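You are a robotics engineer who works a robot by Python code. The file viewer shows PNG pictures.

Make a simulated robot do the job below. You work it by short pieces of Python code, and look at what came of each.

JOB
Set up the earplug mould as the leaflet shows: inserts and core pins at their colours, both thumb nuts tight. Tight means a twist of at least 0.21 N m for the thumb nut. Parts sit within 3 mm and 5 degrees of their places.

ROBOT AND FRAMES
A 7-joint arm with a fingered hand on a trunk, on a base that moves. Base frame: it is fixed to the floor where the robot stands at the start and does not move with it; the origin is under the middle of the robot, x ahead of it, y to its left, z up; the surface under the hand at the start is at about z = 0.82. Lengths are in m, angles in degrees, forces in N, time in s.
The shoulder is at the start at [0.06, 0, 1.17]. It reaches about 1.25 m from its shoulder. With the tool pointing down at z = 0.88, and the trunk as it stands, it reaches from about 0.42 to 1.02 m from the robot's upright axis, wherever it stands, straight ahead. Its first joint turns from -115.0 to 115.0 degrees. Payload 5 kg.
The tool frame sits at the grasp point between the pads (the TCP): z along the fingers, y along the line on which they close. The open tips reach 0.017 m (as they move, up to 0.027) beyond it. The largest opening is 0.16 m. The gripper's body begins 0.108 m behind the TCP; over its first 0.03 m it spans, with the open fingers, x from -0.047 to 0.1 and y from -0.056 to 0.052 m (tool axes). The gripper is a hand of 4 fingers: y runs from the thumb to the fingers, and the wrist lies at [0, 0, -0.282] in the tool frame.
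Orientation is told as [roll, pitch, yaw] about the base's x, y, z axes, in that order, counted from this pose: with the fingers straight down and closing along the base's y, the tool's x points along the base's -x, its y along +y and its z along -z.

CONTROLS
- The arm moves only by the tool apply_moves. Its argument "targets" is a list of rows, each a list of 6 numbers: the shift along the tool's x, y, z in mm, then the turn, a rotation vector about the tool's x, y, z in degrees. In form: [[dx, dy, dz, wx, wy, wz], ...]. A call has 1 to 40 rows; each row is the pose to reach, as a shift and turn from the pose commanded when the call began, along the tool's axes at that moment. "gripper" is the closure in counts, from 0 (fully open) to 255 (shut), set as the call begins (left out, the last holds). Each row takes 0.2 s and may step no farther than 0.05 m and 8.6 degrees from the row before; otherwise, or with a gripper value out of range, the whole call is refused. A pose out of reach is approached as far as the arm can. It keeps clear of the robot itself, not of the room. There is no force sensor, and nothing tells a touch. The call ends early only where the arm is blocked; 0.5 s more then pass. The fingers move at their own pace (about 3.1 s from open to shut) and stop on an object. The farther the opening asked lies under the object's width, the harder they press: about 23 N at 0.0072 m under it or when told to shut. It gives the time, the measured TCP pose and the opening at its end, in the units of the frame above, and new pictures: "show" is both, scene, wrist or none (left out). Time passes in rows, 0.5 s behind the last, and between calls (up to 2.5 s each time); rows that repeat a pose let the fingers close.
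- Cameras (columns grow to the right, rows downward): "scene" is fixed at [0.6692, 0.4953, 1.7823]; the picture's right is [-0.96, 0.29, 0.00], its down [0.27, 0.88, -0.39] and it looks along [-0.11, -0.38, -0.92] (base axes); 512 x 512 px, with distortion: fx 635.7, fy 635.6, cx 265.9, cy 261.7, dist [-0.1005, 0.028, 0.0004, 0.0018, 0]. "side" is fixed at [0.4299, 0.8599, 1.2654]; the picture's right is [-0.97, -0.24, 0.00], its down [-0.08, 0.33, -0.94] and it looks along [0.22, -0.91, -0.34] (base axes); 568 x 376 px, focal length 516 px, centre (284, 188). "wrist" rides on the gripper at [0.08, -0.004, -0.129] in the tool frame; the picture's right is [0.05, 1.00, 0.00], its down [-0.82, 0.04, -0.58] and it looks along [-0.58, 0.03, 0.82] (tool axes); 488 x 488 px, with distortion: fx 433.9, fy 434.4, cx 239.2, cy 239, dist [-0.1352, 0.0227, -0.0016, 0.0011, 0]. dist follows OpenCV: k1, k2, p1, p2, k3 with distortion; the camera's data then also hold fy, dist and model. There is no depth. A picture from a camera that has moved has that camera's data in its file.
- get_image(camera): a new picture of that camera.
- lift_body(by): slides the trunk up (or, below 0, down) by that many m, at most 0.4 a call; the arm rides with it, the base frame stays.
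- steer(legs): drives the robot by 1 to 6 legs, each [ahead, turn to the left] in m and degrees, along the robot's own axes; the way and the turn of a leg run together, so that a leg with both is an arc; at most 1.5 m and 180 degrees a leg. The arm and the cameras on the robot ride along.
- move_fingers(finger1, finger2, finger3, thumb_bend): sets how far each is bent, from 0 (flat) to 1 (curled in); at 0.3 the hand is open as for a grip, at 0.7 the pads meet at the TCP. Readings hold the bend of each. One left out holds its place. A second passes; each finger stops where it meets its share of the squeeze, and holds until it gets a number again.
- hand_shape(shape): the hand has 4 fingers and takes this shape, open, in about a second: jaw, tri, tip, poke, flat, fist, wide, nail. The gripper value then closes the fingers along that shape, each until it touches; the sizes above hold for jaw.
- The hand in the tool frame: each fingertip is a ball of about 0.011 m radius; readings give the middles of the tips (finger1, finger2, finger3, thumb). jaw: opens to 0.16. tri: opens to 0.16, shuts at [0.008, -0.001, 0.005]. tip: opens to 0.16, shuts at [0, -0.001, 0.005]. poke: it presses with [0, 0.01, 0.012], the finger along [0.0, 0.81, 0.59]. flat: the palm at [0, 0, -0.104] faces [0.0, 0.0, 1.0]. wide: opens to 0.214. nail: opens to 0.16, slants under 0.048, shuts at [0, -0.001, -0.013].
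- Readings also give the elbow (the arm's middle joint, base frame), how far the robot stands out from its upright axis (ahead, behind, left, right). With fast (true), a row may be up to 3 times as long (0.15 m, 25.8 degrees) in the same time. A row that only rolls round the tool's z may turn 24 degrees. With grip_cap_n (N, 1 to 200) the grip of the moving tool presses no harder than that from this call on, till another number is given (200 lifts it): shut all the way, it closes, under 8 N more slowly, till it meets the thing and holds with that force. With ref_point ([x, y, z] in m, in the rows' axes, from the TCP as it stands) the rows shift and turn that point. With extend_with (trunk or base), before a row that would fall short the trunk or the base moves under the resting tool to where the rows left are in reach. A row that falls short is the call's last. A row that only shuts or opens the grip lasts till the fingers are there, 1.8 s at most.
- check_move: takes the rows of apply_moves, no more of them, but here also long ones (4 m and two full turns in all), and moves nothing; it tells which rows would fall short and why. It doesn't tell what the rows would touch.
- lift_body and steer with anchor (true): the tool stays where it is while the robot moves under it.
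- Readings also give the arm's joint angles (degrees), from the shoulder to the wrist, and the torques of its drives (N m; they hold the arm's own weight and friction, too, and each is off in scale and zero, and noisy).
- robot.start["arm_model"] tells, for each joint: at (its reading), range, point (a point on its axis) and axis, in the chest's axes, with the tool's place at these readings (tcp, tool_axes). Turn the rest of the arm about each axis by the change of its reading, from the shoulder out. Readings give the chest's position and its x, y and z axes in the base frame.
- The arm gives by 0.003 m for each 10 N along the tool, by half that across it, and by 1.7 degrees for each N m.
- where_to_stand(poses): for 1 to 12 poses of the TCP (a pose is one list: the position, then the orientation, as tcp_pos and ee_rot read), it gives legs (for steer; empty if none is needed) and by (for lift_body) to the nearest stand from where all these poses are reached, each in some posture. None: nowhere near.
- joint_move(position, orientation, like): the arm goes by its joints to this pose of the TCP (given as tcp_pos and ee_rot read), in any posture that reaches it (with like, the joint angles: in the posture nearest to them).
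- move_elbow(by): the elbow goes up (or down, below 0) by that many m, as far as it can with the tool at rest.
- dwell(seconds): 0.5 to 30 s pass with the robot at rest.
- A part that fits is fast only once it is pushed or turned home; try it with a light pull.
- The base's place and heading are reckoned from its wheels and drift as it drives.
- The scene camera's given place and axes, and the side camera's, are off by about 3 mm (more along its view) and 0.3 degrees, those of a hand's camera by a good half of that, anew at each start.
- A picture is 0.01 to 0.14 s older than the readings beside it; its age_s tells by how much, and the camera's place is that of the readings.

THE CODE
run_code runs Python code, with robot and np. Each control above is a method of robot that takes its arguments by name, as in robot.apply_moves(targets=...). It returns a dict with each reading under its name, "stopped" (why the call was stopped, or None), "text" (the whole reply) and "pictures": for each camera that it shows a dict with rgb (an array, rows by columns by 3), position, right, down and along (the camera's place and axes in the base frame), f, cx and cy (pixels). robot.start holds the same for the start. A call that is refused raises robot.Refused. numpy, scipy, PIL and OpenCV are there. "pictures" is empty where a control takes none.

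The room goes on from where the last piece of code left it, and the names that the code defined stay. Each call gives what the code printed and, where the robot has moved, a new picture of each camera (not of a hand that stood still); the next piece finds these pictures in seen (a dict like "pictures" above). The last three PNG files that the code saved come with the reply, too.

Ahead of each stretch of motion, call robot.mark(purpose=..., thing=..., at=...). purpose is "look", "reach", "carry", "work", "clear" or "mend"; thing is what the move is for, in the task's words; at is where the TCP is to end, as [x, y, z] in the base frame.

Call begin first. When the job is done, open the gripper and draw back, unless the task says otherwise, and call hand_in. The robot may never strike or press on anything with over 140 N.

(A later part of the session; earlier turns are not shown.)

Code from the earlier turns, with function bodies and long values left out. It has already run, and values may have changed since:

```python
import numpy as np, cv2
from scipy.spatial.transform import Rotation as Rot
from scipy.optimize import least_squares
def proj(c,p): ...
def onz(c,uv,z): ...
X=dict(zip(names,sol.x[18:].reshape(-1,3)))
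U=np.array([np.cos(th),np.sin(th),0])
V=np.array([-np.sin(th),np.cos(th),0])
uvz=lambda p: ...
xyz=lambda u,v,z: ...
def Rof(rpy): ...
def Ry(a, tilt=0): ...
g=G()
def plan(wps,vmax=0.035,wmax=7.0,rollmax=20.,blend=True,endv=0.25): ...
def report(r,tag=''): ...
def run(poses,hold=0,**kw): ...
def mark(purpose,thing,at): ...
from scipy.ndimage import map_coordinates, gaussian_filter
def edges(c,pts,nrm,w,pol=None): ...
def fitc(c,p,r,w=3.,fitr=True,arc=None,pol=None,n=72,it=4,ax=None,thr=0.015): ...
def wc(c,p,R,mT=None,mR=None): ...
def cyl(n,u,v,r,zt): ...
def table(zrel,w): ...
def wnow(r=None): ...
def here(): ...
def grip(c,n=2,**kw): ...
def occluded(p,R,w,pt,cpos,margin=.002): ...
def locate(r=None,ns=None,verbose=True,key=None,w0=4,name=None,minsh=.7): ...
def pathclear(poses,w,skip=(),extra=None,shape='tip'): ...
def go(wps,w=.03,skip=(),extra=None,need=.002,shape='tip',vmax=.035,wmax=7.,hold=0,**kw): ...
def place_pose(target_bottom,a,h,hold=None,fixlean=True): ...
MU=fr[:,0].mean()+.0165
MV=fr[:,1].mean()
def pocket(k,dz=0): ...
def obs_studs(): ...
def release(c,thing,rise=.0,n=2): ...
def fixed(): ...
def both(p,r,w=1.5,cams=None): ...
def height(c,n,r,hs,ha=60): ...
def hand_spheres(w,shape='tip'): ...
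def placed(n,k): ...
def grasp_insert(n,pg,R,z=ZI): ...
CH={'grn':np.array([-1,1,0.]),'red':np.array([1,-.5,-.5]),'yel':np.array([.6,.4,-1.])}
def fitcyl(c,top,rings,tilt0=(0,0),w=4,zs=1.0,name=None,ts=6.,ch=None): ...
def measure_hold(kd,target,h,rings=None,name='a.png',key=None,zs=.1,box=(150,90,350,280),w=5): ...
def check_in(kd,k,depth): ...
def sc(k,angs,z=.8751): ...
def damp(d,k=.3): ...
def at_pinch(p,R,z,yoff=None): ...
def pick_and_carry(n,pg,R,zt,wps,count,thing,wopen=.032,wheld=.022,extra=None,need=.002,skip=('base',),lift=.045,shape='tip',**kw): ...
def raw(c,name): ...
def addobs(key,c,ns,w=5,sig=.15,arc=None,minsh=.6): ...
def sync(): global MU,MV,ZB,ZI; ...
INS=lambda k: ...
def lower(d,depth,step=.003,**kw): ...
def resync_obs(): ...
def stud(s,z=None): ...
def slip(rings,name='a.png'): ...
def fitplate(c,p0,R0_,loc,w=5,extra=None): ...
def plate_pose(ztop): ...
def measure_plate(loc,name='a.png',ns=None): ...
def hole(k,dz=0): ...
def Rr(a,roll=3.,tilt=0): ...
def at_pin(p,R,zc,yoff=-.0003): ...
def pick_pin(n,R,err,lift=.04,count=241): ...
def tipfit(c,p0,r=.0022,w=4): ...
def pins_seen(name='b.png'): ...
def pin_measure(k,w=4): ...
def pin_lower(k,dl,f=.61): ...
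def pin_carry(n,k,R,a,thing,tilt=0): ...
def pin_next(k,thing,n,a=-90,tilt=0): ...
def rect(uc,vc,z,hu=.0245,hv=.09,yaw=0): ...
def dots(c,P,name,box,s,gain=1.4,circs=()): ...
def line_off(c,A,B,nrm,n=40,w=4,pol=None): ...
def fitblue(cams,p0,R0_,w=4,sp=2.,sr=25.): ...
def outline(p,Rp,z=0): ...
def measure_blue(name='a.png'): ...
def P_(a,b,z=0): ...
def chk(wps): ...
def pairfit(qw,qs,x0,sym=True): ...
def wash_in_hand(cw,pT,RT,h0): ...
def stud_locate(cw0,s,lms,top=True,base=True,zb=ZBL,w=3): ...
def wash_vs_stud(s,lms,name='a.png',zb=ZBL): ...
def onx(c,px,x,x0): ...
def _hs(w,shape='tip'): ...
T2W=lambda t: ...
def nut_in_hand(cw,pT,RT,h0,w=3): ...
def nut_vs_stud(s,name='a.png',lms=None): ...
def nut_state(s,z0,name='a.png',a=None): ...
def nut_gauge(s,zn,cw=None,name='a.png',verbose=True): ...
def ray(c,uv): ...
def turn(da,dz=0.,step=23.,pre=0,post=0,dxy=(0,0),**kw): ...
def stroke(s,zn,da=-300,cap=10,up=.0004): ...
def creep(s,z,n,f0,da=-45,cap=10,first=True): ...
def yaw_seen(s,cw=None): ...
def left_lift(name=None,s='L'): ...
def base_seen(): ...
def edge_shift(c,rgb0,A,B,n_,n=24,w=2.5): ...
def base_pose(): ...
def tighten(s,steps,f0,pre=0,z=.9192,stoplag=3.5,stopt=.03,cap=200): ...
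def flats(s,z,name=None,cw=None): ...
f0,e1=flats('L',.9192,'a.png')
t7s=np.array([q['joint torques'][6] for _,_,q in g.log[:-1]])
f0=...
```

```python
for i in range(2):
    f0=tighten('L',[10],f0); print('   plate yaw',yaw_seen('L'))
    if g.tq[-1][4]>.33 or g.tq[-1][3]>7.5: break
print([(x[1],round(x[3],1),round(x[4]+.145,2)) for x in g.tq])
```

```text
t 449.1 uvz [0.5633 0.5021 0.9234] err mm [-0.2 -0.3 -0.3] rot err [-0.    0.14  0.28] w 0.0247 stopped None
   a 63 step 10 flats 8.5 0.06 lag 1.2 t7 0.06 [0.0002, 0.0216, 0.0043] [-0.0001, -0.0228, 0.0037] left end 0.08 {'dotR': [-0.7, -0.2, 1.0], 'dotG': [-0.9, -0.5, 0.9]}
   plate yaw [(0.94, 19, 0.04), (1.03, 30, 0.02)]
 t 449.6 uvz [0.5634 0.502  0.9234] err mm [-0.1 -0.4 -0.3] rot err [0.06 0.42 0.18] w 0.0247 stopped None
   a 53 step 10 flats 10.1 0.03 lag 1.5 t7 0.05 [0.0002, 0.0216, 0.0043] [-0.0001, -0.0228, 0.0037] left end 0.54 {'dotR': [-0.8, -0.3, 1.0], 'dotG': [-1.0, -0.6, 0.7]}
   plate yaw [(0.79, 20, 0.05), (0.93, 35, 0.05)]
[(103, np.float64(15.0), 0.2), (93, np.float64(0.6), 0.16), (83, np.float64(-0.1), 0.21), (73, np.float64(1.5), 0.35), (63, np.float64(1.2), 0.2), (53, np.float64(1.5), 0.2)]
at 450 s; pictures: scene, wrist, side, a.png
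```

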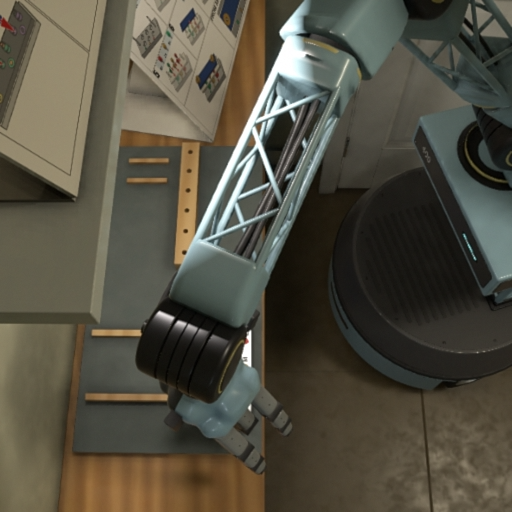

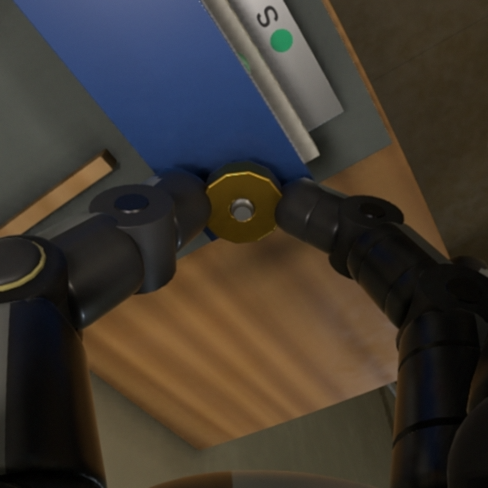

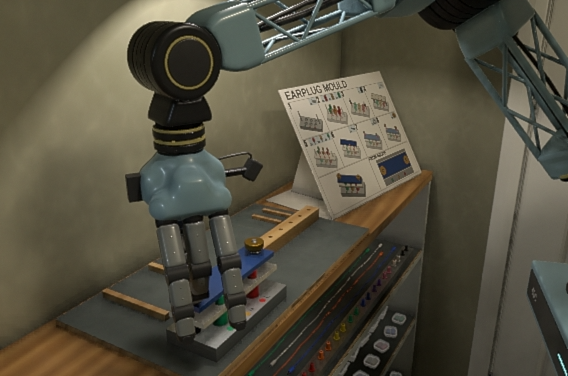

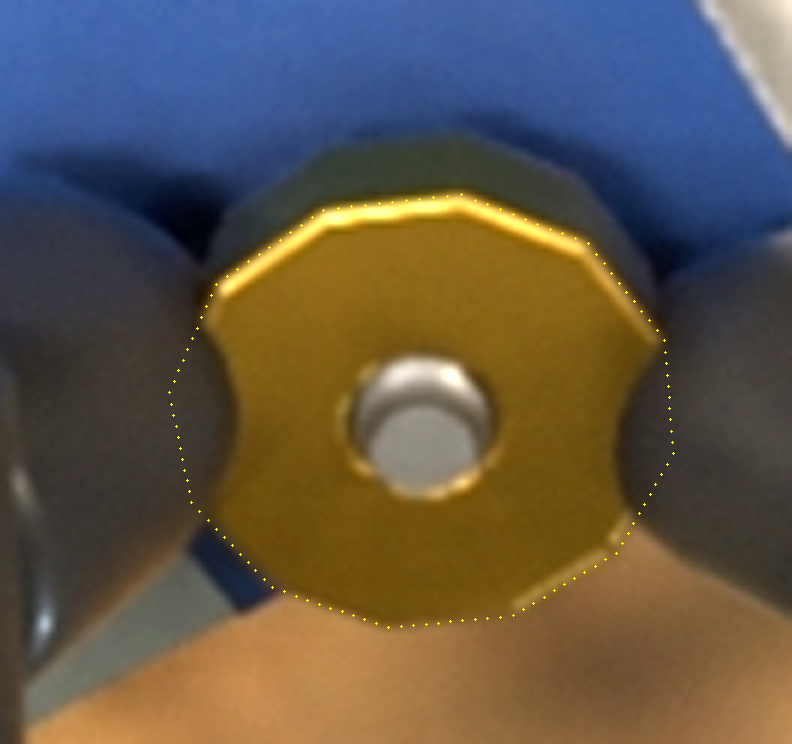

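```python
for i in range(4):
    b0=base_pose(); f0=tighten('L',[20],f0); print('   plate yaw',yaw_seen('L'))
    b1=base_pose()
    if np.mean([x[4] for x in g.tq[-2:]])>.26 or g.tq[-1][3]>10 or (b1['dotR'][2]>.7 and abs(b1['dotR'][0])>3): break
print([(x[1],round(x[3],1),round(x[4]+.145,2)) for x in g.tq]); left_lift('b.png')
```

```text
t 450.3 uvz [0.5631 0.5019 0.9236] err mm [-0.4 -0.6 -0.1] rot err [-0.12  0.07  0.18] w 0.0247 stopped None
   a 33 step 20 flats -14.6 0.05 lag 5.3 t7 0.13 [0.0002, 0.0216, 0.0043] [-0.0001, -0.0228, 0.0037] left end 0.05 {'dotR': [-0.8, -0.2, 1.0], 'dotG': [-0.9, -0.4, 0.9]}
   plate yaw [(0.84, 28, 0.08), (0.59, 24, 0.02)]
 t 450.8 uvz [0.5631 0.5016 0.9237] err mm [-0.4 -0.8  0. ] rot err [0.02 0.3  0.48] w 0.0246 stopped None
   a 13 step 20 flats -10.5 0.04 lag 4.1 t7 0.26 [0.0001, 0.0214, 0.0055] [-0.0001, -0.0238, 0.0037] left end -3.1 {'dotR': [-0.9, -0.1, 1.0], 'dotG': [-0.9, -0.5, 0.9]}
   plate yaw [(0.99, 15, 0.02)]
 t 451.5 uvz [0.5624 0.503  0.9231] err mm [-1.1  0.6 -0.6] rot err [-0.13 -0.05  0.58] w 0.0246 stopped None
   a -7 step 20 flats -7.6 0.05 lag 3.0 t7 0.29 [-0.0003, 0.0215, 0.0055] [-0.0001, -0.0238, 0.0037] left end -0.21 {'dotR': [-0.9, -0.1, 1.0], 'dotG': [-0.9, -0.4, 0.9]}
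   plate yaw []
[(103, np.float64(15.0), 0.2), (93, np.float64(0.6), 0.16), (83, np.float64(-0.1), 0.21), (73, np.float64(1.5), 0.35), (63, np.float64(1.2), 0.2), (53, np.float64(1.5), 0.2), (33, np.float64(5.3), 0.28), (13, np.float64(4.1), 0.41), (-7, np.float64(3.0), 0.43)]
at 451 s; pictures: scene, wrist, side, a.png, b.png
```

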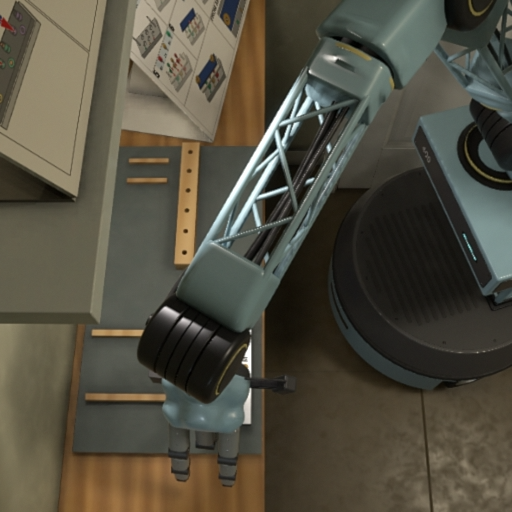

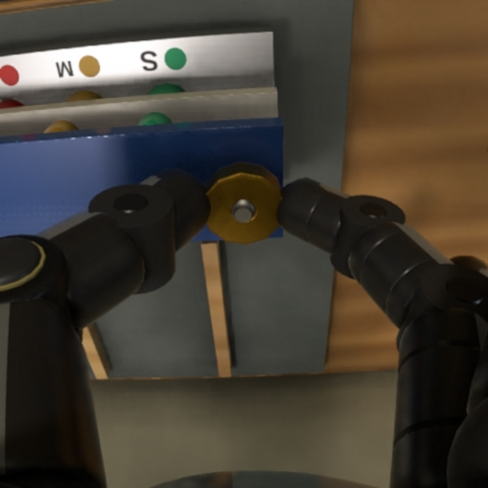

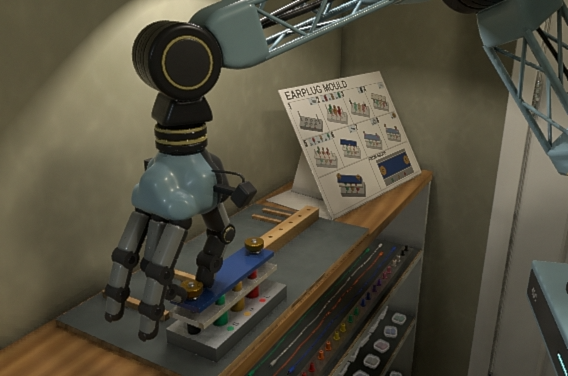

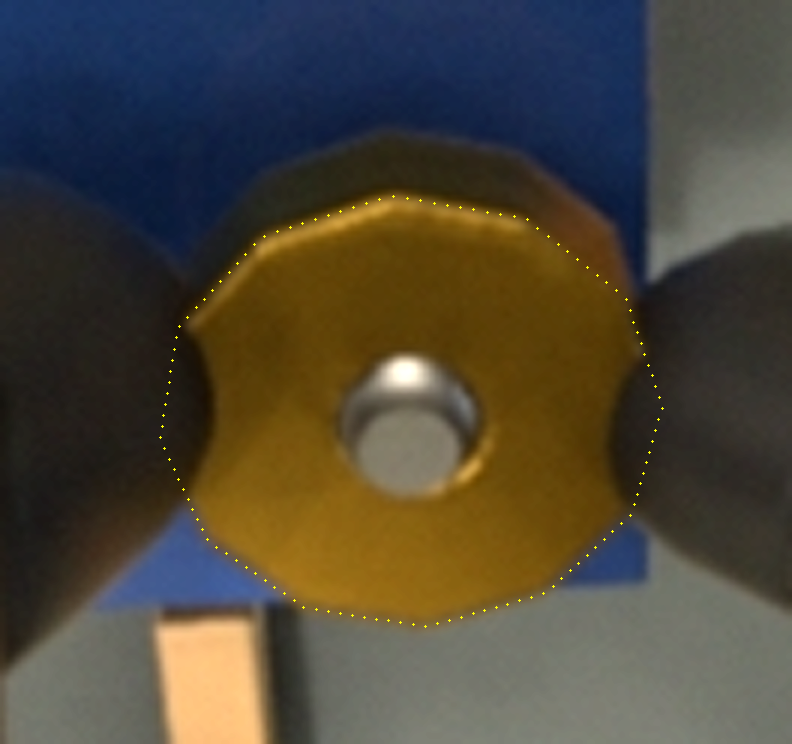

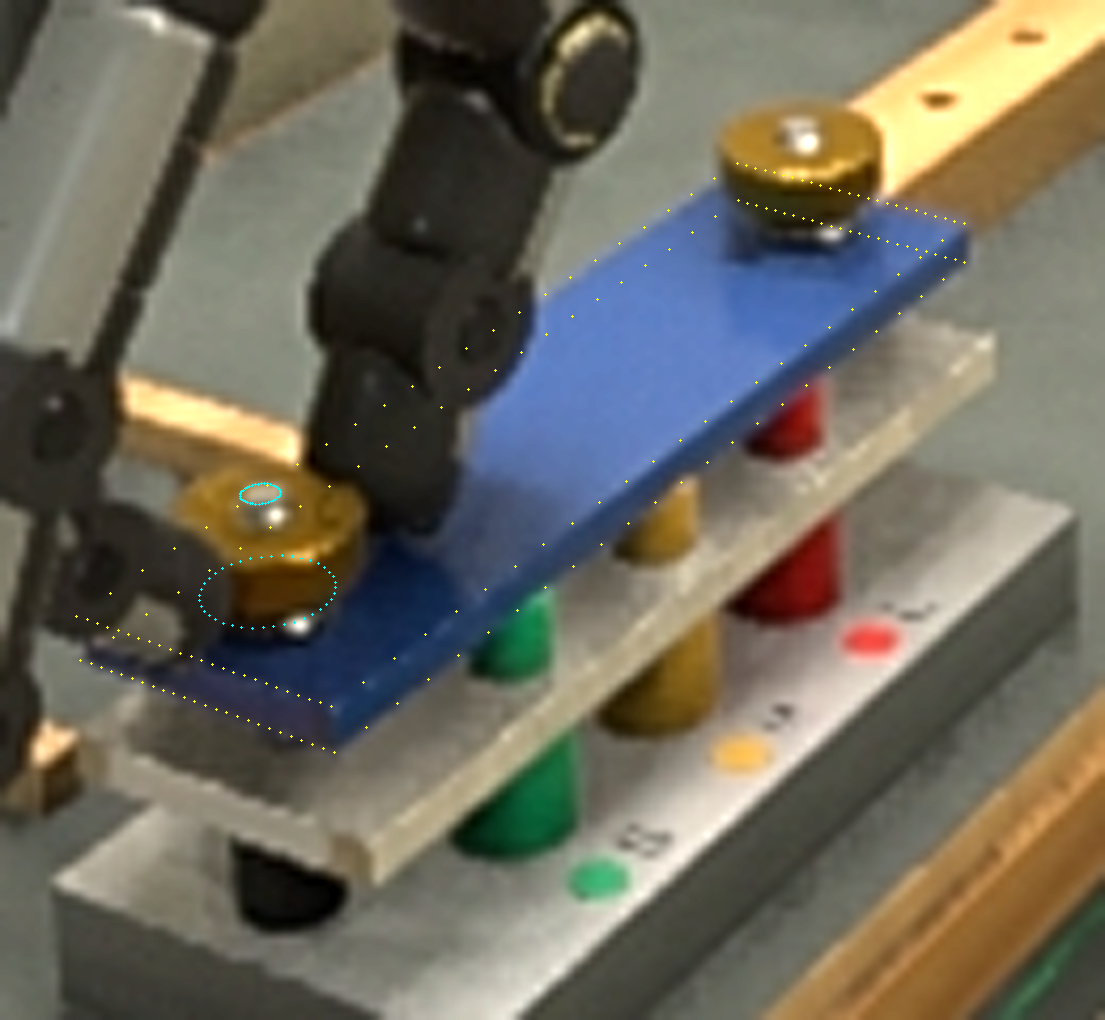

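```python
cyl('nutL',MU-.0008,MV+.074,.015,.9192); g.droop=False
mark('clear','thumb nut',g.p+[0,0,.024])
run([here()]*2,gripper=190)
print('plate yaw after release',yaw_seen('L'),g.last['joint torques'])
pR=xyz(.5633,.3538,.9239); Rk=g.R.copy()
mark('reach','thumb nut',pR); g.droop=True
poses=plan([(g.p+[0,0,.024],Rk,.014),(pR+xyz(0,.012,.026),Rk),(pR+[0,0,.018],Rk,.015),(pR,Rk,.008)])
print(pathclear(poses,.04,('blue','white','base')))
r=run(poses,show='wrist'); f0,e1=flats('R',.9202,'a.png'); print(f0,e1,g.nutc,r['fingertips'],r['joint torques'],base_pose())
```

```text
t 453.3 uvz [0.5626 0.5034 0.9235] err mm [-0.9  0.9 -0.2] rot err [ 0.09 -0.04  0.08] w 0.0428 stopped None
plate yaw after release [] [-0.23, -34.89, 3.04, -14.57, -0.3, -0.47, -0.19]
(np.float64(0.0033473632971107135), 'nutR', 9)
 t 456.3 uvz [0.5635 0.3537 0.9233] err mm [ 0.2 -0.1 -0.6] rot err [ 0.09 -0.04  0.08] w 0.0428 stopped None
3.659200941229308 0.04752121000308358 [0.1781 0.566 ] [[0.0297, 0.1251, -0.0152], [0.0, 0.0313, 0.0057], [-0.0304, 0.1241, -0.0148], [-0.0002, -0.0335, 0.0035]] [-0.2, -28.26, 0.84, -14.19, -0.23, -0.51, -0.14] {'dotR': [-0.9, -0.2, 1.0], 'dotG': [-1.1, -0.5, 0.9]}
at 458 s; pictures: scene, wrist, side, a.png
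```

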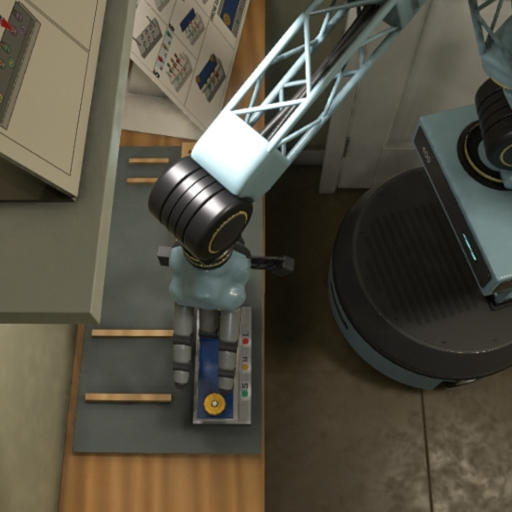

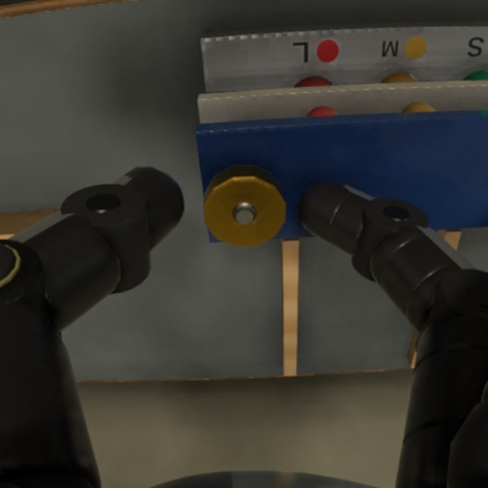

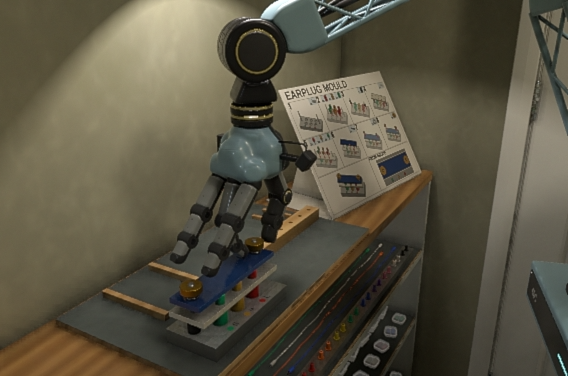

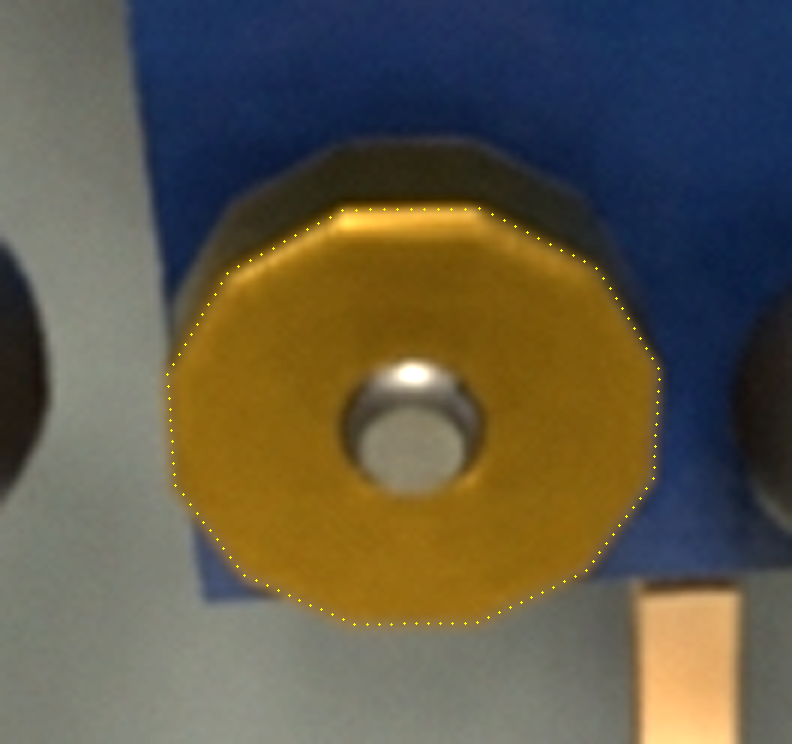

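```python
mark('work','thumb nut',g.p)
p1=g.p+xyz(.0006,.0008,-.0002)
r=run([(p1,g.R)]*3,gripper=232,grip_cap_n=200); print(r['joint torques'],r['fingertips'])
g.tq=[]
for i in range(6):
    f0=tighten('R',[20],f0,z=.9199); print('   yaw err',np.round(Rot.from_matrix(Rof(g.last['ee_rot'])@g.R.T).as_rotvec(degrees=True)[2],2))
    b1=base_pose()
    if np.mean([x[4] for x in g.tq[-2:]])>.2 or g.tq[-1][3]>10 or (b1['dotG'][2]>.7 and abs(b1['dotG'][0])>3): break
print([(x[1],round(x[3],1),round(x[4]+.145,2)) for x in g.tq]); left_lift('b.png')
```

```text
t 459.8 uvz [0.5638 0.3547 0.9217] err mm [-0.1  0.1 -2. ] rot err [0.17 0.14 0.28] w 0.0258 stopped None
[-0.26, -29.2, 1.79, -16.82, -0.25, -0.43, -0.05] [[0.0299, 0.1008, 0.0022], [-0.0002, 0.0212, 0.0048], [-0.0302, 0.0995, 0.0021], [0.0005, -0.0243, 0.0026]]
 t 460.4 uvz [0.5639 0.3547 0.9218] err mm [ 0.   0.1 -1.9] rot err [0.14 0.14 0.18] w 0.0255 stopped None
   a -27 step 20 flats 4.8 0.07 lag 1.2 t7 -0.05 [-0.0002, 0.0212, 0.0048] [-0.0003, -0.0242, 0.0039] left end 0.04 {'dotR': [-0.8, -0.1, 1.0], 'dotG': [-1.1, -0.5, 0.9]}
   yaw err 0.18
 t 461.1 uvz [0.5641 0.3545 0.9219] err mm [ 0.2 -0.1 -1.8] rot err [ 0.27 -0.09  0.28] w 0.0255 stopped None
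   a -47 step 20 flats 7.5 0.04 lag 2.6 t7 0.12 [-0.0002, 0.0212, 0.0048] [0.0008, -0.0247, 0.0043] left end 0.0 {'dotR': [-0.9, -0.2, 1.0], 'dotG': [-1.0, -0.4, 0.9]}
   yaw err 0.28
 t 461.8 uvz [0.5641 0.3544 0.922 ] err mm [ 0.2 -0.2 -1.7] rot err [ 0.11 -0.09  0.28] w 0.0255 stopped None
   a -67 step 20 flats 9.8 0.04 lag 2.3 t7 0.03 [-0.0002, 0.0212, 0.0048] [0.0008, -0.0247, 0.0043] left end -0.05 {'dotR': [-0.8, -0.2, 1.0], 'dotG': [-0.4, -0.2, 1.0]}
   yaw err 0.28
 t 462.3 uvz [0.5641 0.3542 0.922 ] err mm [ 0.2 -0.4 -1.7] rot err [ 0.17 -0.14  0.58] w 0.0254 stopped None
   a -87 step 20 flats 12.8 0.03 lag 3.0 t7 0.18 [0.0005, 0.0218, 0.0058] [0.0008, -0.0247, 0.0043] left end -0.01 {'dotR': [-1.0, -0.2, 1.0], 'dotG': [-1.0, -0.4, 0.9]}
   yaw err 0.58
 t 463.0 uvz [0.5654 0.3569 0.9239] err mm [1.5 2.3 0.2] rot err [ 0.25 -0.17  0.28] w 0.0251 stopped None
   a -107 step 20 flats -4.7 0.03 lag 12.5 t7 0.1 [0.0005, 0.0218, 0.0058] [0.0, -0.0238, 0.0036] left end 0.13 {'dotR': [-0.9, -0.2, 1.0], 'dotG': [-0.9, -0.5, 0.9]}
   yaw err 0.28
[(-27, np.float64(1.2), 0.09), (-47, np.float64(2.6), 0.27), (-67, np.float64(2.3), 0.17), (-87, np.float64(3.0), 0.32), (-107, np.float64(12.5), 0.24)]
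at 463 s; pictures: scene, wrist, side, a.png, b.png
```

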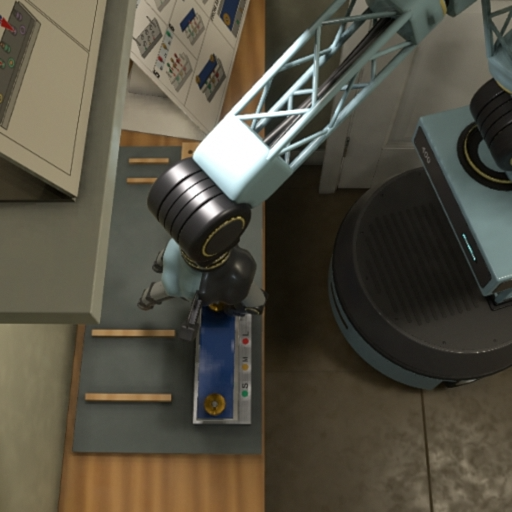

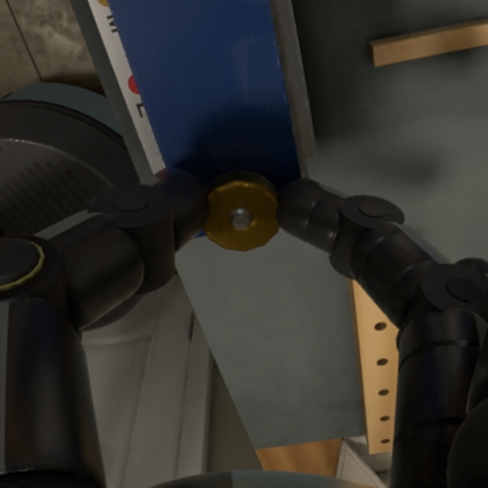

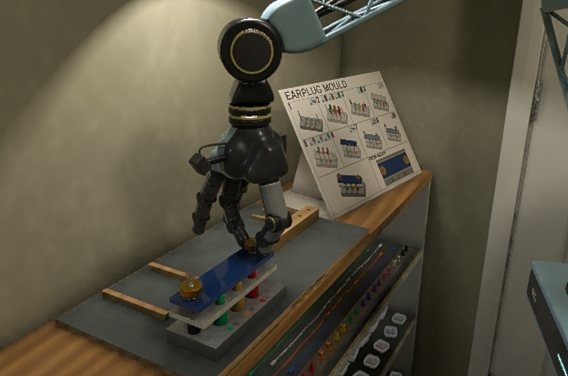

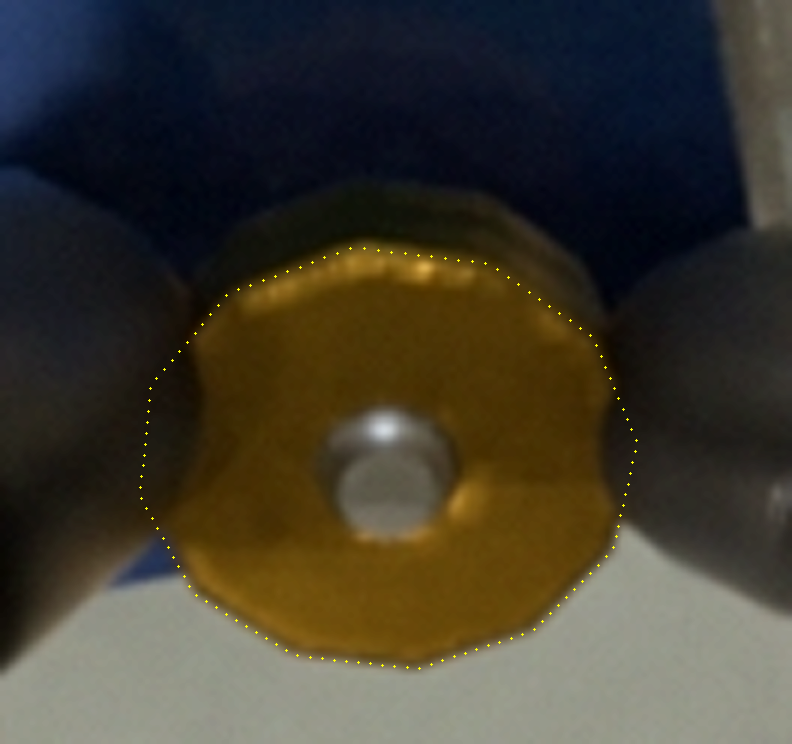

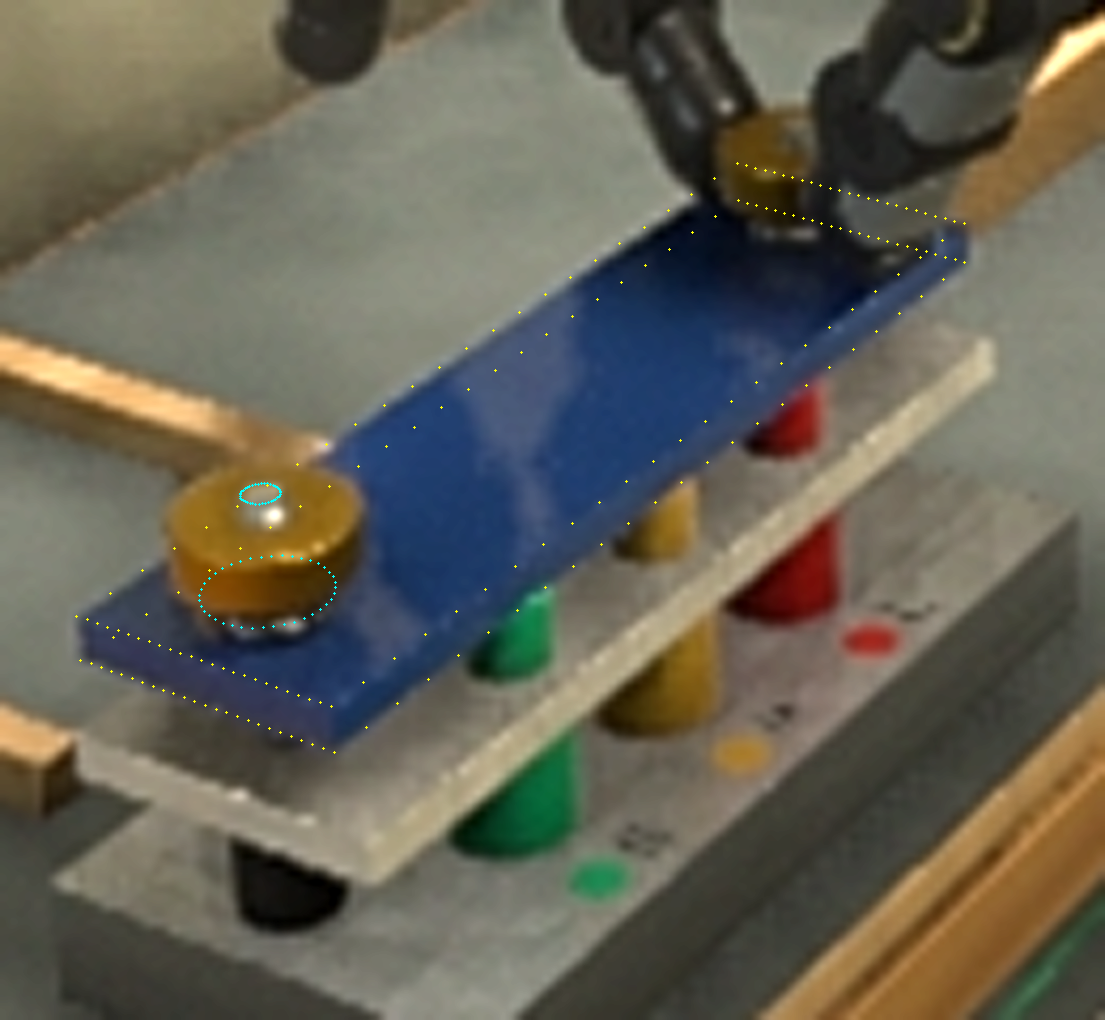

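```python
r=turn(25,.0014,pre=2,gripper=196,dxy=(-.0002,-.0005),show='wrist')
f0,e1=flats('R',.9198,'a.png'); print(g.a,f0,e1,g.nutc,r['joint torques'],base_pose())
cw=wc(wnow(),g.p,g.R); c0=stud('R',.9198)+xyz(g.nutc[0]*1e-3,g.nutc[1]*1e-3,0); print('nut in tool',np.round(g.R.T@(c0-g.p)*1e3,2),'uv',np.round(uvz(c0-g.p)*1e3,2))
```

```text
t 465.2 uvz [0.5649 0.3542 0.9236] err mm [1.2 0.1 1.3] rot err [ 0.08 -0.11  0.28] w 0.0392 stopped None
-82 1.6299378454113231 0.03965608720001795 [-0.7664  0.0165] [0.92, -29.02, 0.2, -15.2, -0.2, -0.37, -0.13] {'dotR': [-0.9, -0.2, 1.0], 'dotG': [-0.9, -0.4, 0.8]}
nut in tool [ 0.27 -0.04  2.5 ] uv [-0.07  0.26 -2.5 ]
at 465 s; pictures: scene, wrist, side, a.png
```

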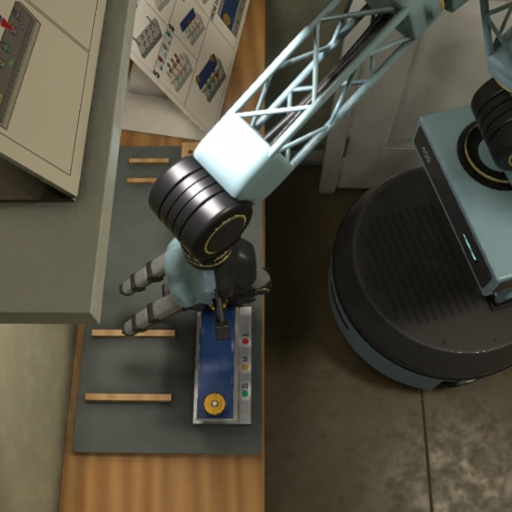

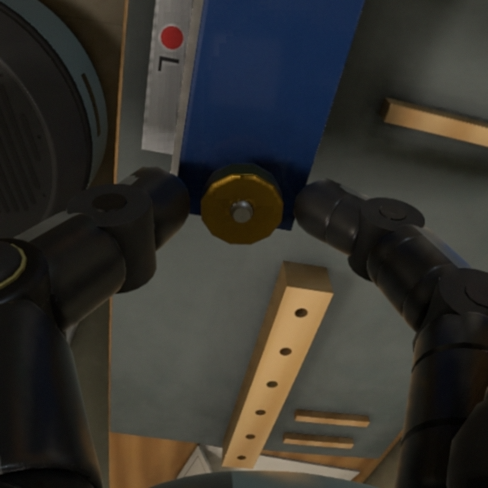

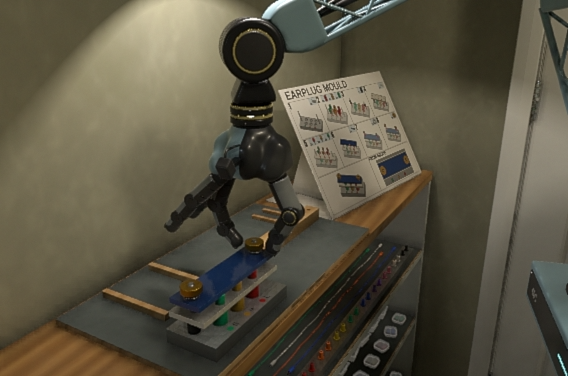

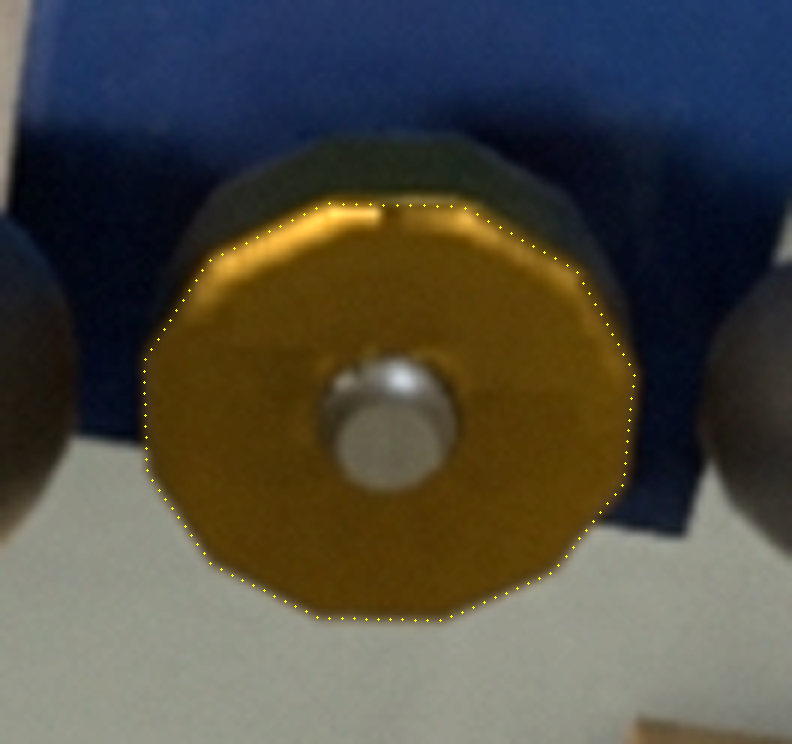

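```python
g.tq=[]
for i in range(3):
    f0=tighten('R',[13],f0,pre=2 if i==0 else 0,z=.9197); print('   yaw err',np.round(Rot.from_matrix(Rof(g.last['ee_rot'])@g.R.T).as_rotvec(degrees=True)[2],2),'nut off',np.round(g.nutc,1))
    b1=base_pose()
    if (len(g.tq)>1 and np.mean([x[4] for x in g.tq[-2:]])>.24) or g.tq[-1][3]>9 or (b1['dotG'][2]>.7 and abs(b1['dotG'][0])>3): break
print([(x[1],round(x[3],1),round(x[4]+.145,2)) for x in g.tq]); left_lift('b.png')
```

```text
t 466.9 uvz [0.5646 0.3542 0.9231] err mm [0.9 0.1 0.8] rot err [ 0.24 -0.2   0.68] w 0.026 stopped None
   a -95 step 13 flats 5.8 0.05 lag 4.2 t7 0.25 [-0.0001, 0.0223, 0.0044] [-0.0005, -0.0237, 0.0044] left end 0.01 {'dotR': [-0.9, -0.2, 1.0], 'dotG': [-1.0, -0.5, 0.8]}
   yaw err 0.68 nut off [-0.5 -0.1]
 t 467.6 uvz [0.5646 0.3543 0.9231] err mm [0.9 0.2 0.8] rot err [ 0.03 -0.14  0.48] w 0.0257 stopped None
   a -108 step 13 flats 6.3 0.04 lag 0.5 t7 0.29 [-0.0001, 0.0223, 0.0044] [-0.0005, -0.0237, 0.0044] left end 0.05 {'dotR': [-0.9, -0.2, 1.0], 'dotG': [-0.9, -0.6, 0.9]}
   yaw err 0.48 nut off [-0.4 -0.3]
[(-95, np.float64(4.2), 0.4), (-108, np.float64(0.5), 0.43)]
at 468 s; pictures: scene, wrist, side, a.png, b.png
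```

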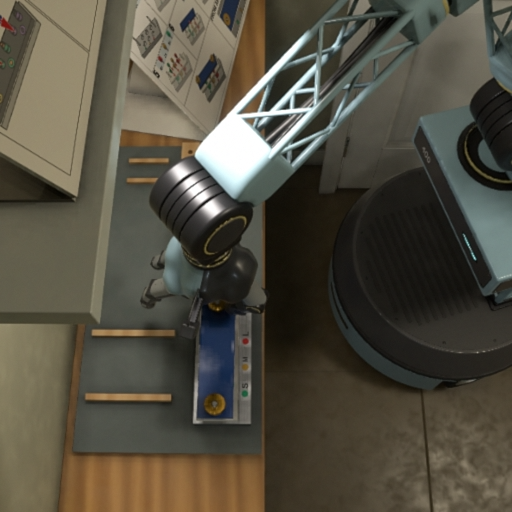

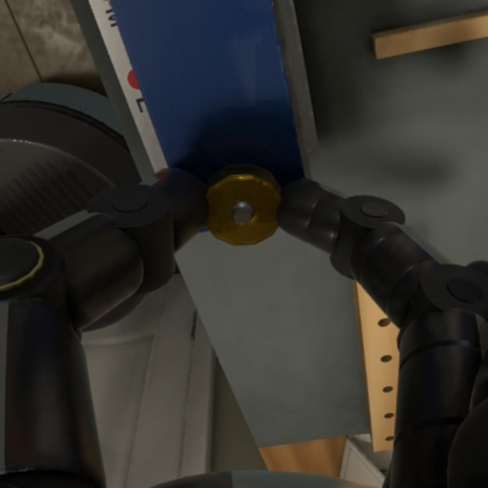

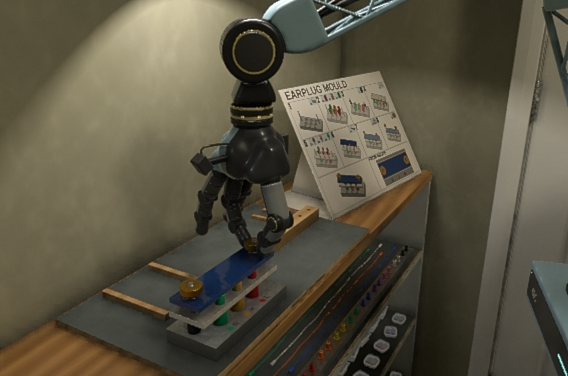

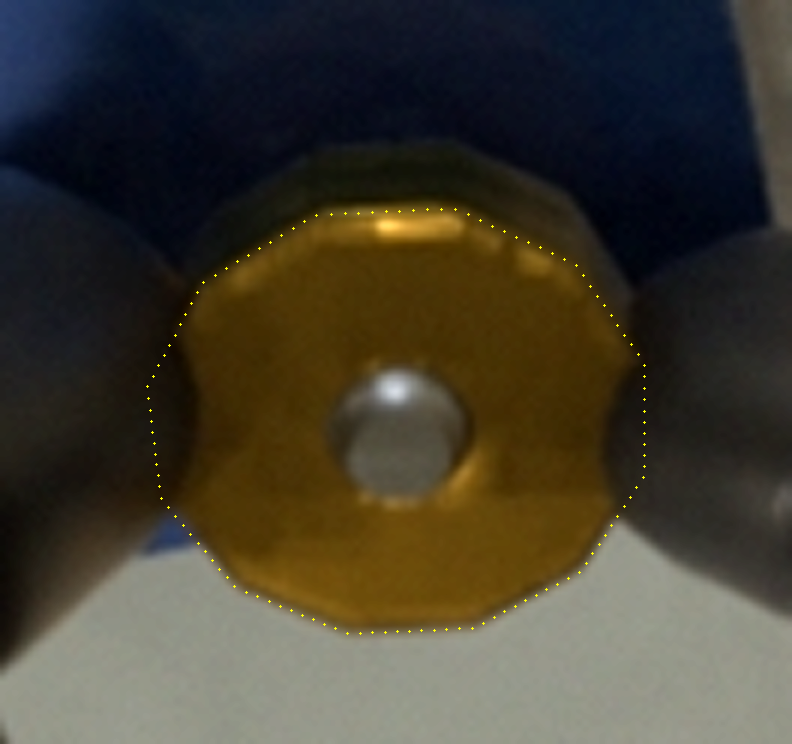

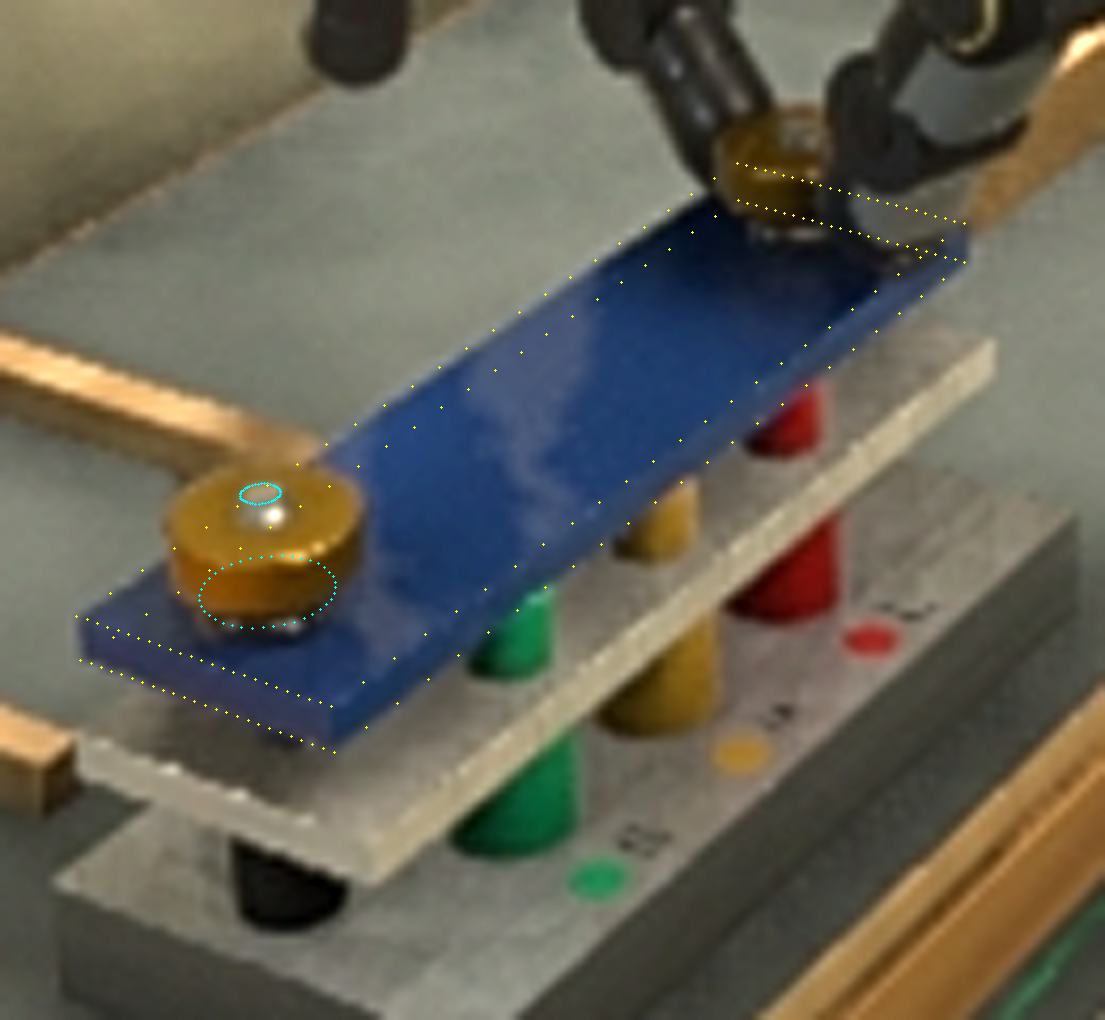

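```python
mark('clear','thumb nut',g.p+[0,0,.025])
r=run([here()]*2,gripper=190); print(r['joint torques'])
pL=xyz(.5634,.5022,.9224); Rk=Ry(-75); g.droop=True
mark('reach','thumb nut',pL)
poses=plan([(g.p+[0,0,.025],Ry(-106),.014),(pL+xyz(0,-.012,.027),Rk),(pL+[0,0,.018],Rk,.015),(pL,Rk,.008)])
print(pathclear(poses,.04,('blue','white','base')))
r=run(poses,show='wrist'); g.a=-75; f0,e1=flats('L',.9192,'a.png'); print(f0,e1,g.nutc,r['joint torques'],base_pose())
c0=stud('L',.9192)+xyz(g.nutc[0]*1e-3,g.nutc[1]*1e-3,0); print('nut in tool',np.round(g.R.T@(c0-g.p)*1e3,2),'uv',np.round(uvz(c0-g.p)*1e3,2))
```

```text
t 469.5 uvz [0.5647 0.3543 0.9237] err mm [1.  0.2 1.4] rot err [ 0.16 -0.11 -0.02] w 0.0422 stopped None
[-0.23, -28.9, -1.04, -14.37, -0.33, -0.32, -0.19]
(np.float64(0.0034163748531932485), 'nutR', 0)
 t 472.1 uvz [0.5631 0.5034 0.9228] err mm [-0.3  1.2  0.4] rot err [ 0.11  0.3  -0.12] w 0.0422 stopped None
4.028044045696021 0.028218809184318516 [-0.5712 -1.1219] [-0.45, -36.24, 1.64, -14.87, -0.15, -0.53, -0.18] {'dotR': [-0.8, -0.3, 1.0], 'dotG': [-0.8, -0.5, 0.8]}
nut in tool [-1.06  0.15  3.2 ] uv [ 0.42 -0.98 -3.2 ]
at 472 s; pictures: scene, wrist, side, a.png
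```

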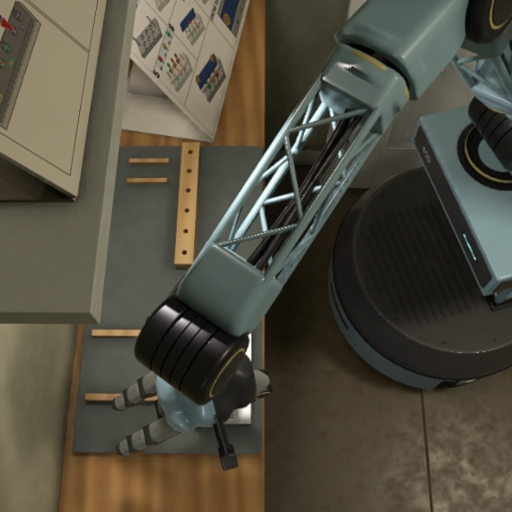

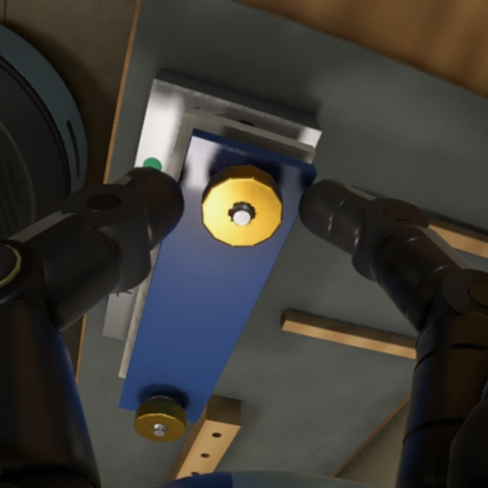

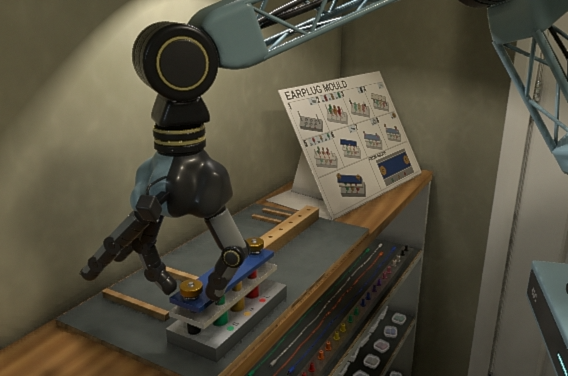

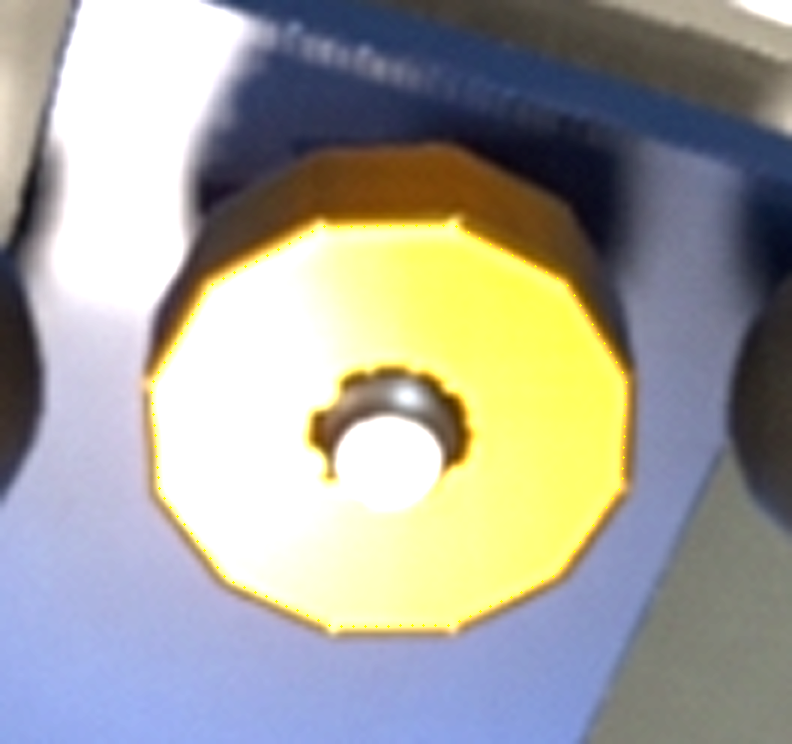

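```python
fa=[flats('L',.9192)[0] for _ in range(2)]
r=robot.dwell(seconds=5); report(r)
fb=[flats('L',.9192)[0] for _ in range(2)]
print(np.round(fa,2),np.round(fb,2))
```

```text
t 477.1 uvz [0.563  0.5032 0.9232] err mm [-0.4  1.   0.8] rot err [ 0.11  0.2  -0.12] w 0.0422 stopped None
[4.03 4.03] [4.02 4.07]
at 477 s; pictures: scene, wrist, side
```

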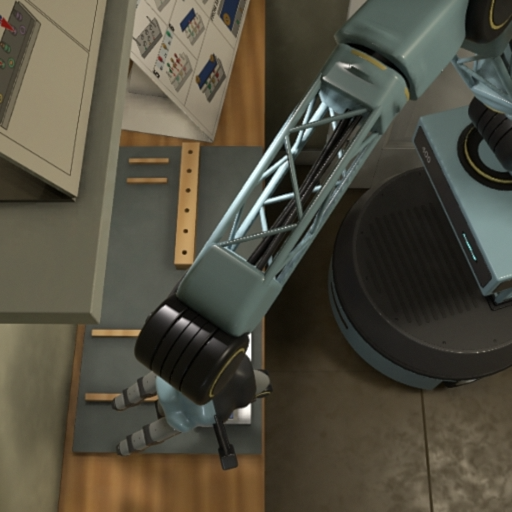

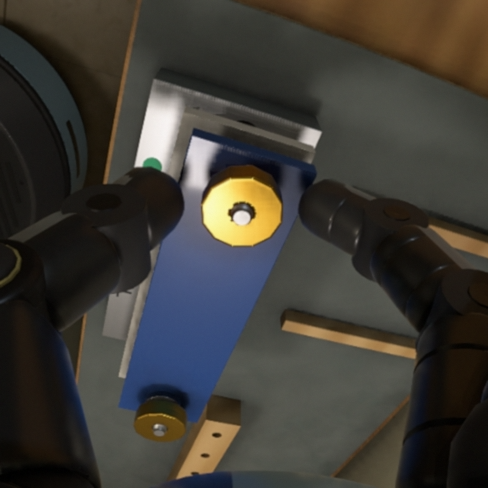

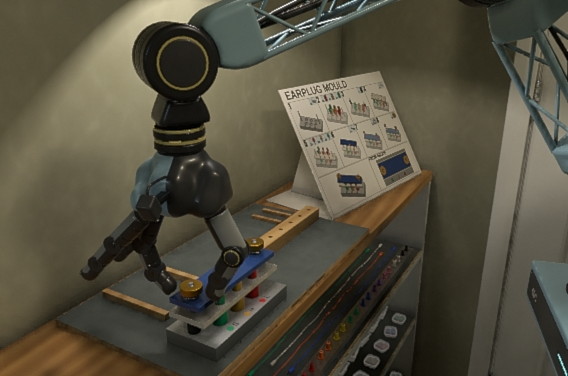

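```python
mark('work','thumb nut',g.p)
p1=g.p+xyz(.0003,-.0008,0); g.tq=[]
r=run([(p1,g.R)]*3+[(p1,Ry(-83))],gripper=232,grip_cap_n=200,show='wrist'); g.a=-83
f1,e1=flats('L',.9192,'a.png'); print('flats',f1,'lag',f1-f0,'torque over idle',round(r['joint torques'][6]+.145,2),base_pose(),np.round(g.nutc,1)); f0=f1
if r['joint torques'][6]+.145<.42:
    f0=tighten('L',[8],f0); print([(x[1],round(x[3],1),round(x[4]+.145,2)) for x in g.tq])
```

```text
t 479.0 uvz [0.5641 0.5037 0.9228] err mm [0.4 2.3 0.4] rot err [0.23 0.16 0.68] w 0.0251 stopped None
flats 11.426779588863205 lag 7.398735543167184 torque over idle 0.39 {'dotR': [-0.8, -0.2, 1.0], 'dotG': [-0.9, -0.7, 0.8]} [-0.3 -1.3]
 t 479.6 uvz [0.5642 0.5034 0.9231] err mm [0.5 2.  0.7] rot err [0.25 0.13 0.68] w 0.0249 stopped None
   a -91 step 8 flats -11.7 0.03 lag 6.9 t7 0.03 [-0.0006, 0.0218, 0.0057] [0.0001, -0.0231, 0.0035] left end 0.24 {'dotR': [-0.8, -0.2, 1.0], 'dotG': [-0.8, -0.7, 0.8]}
[(-91, np.float64(6.9), 0.17)]
at 480 s; pictures: scene, wrist, side, a.png
```

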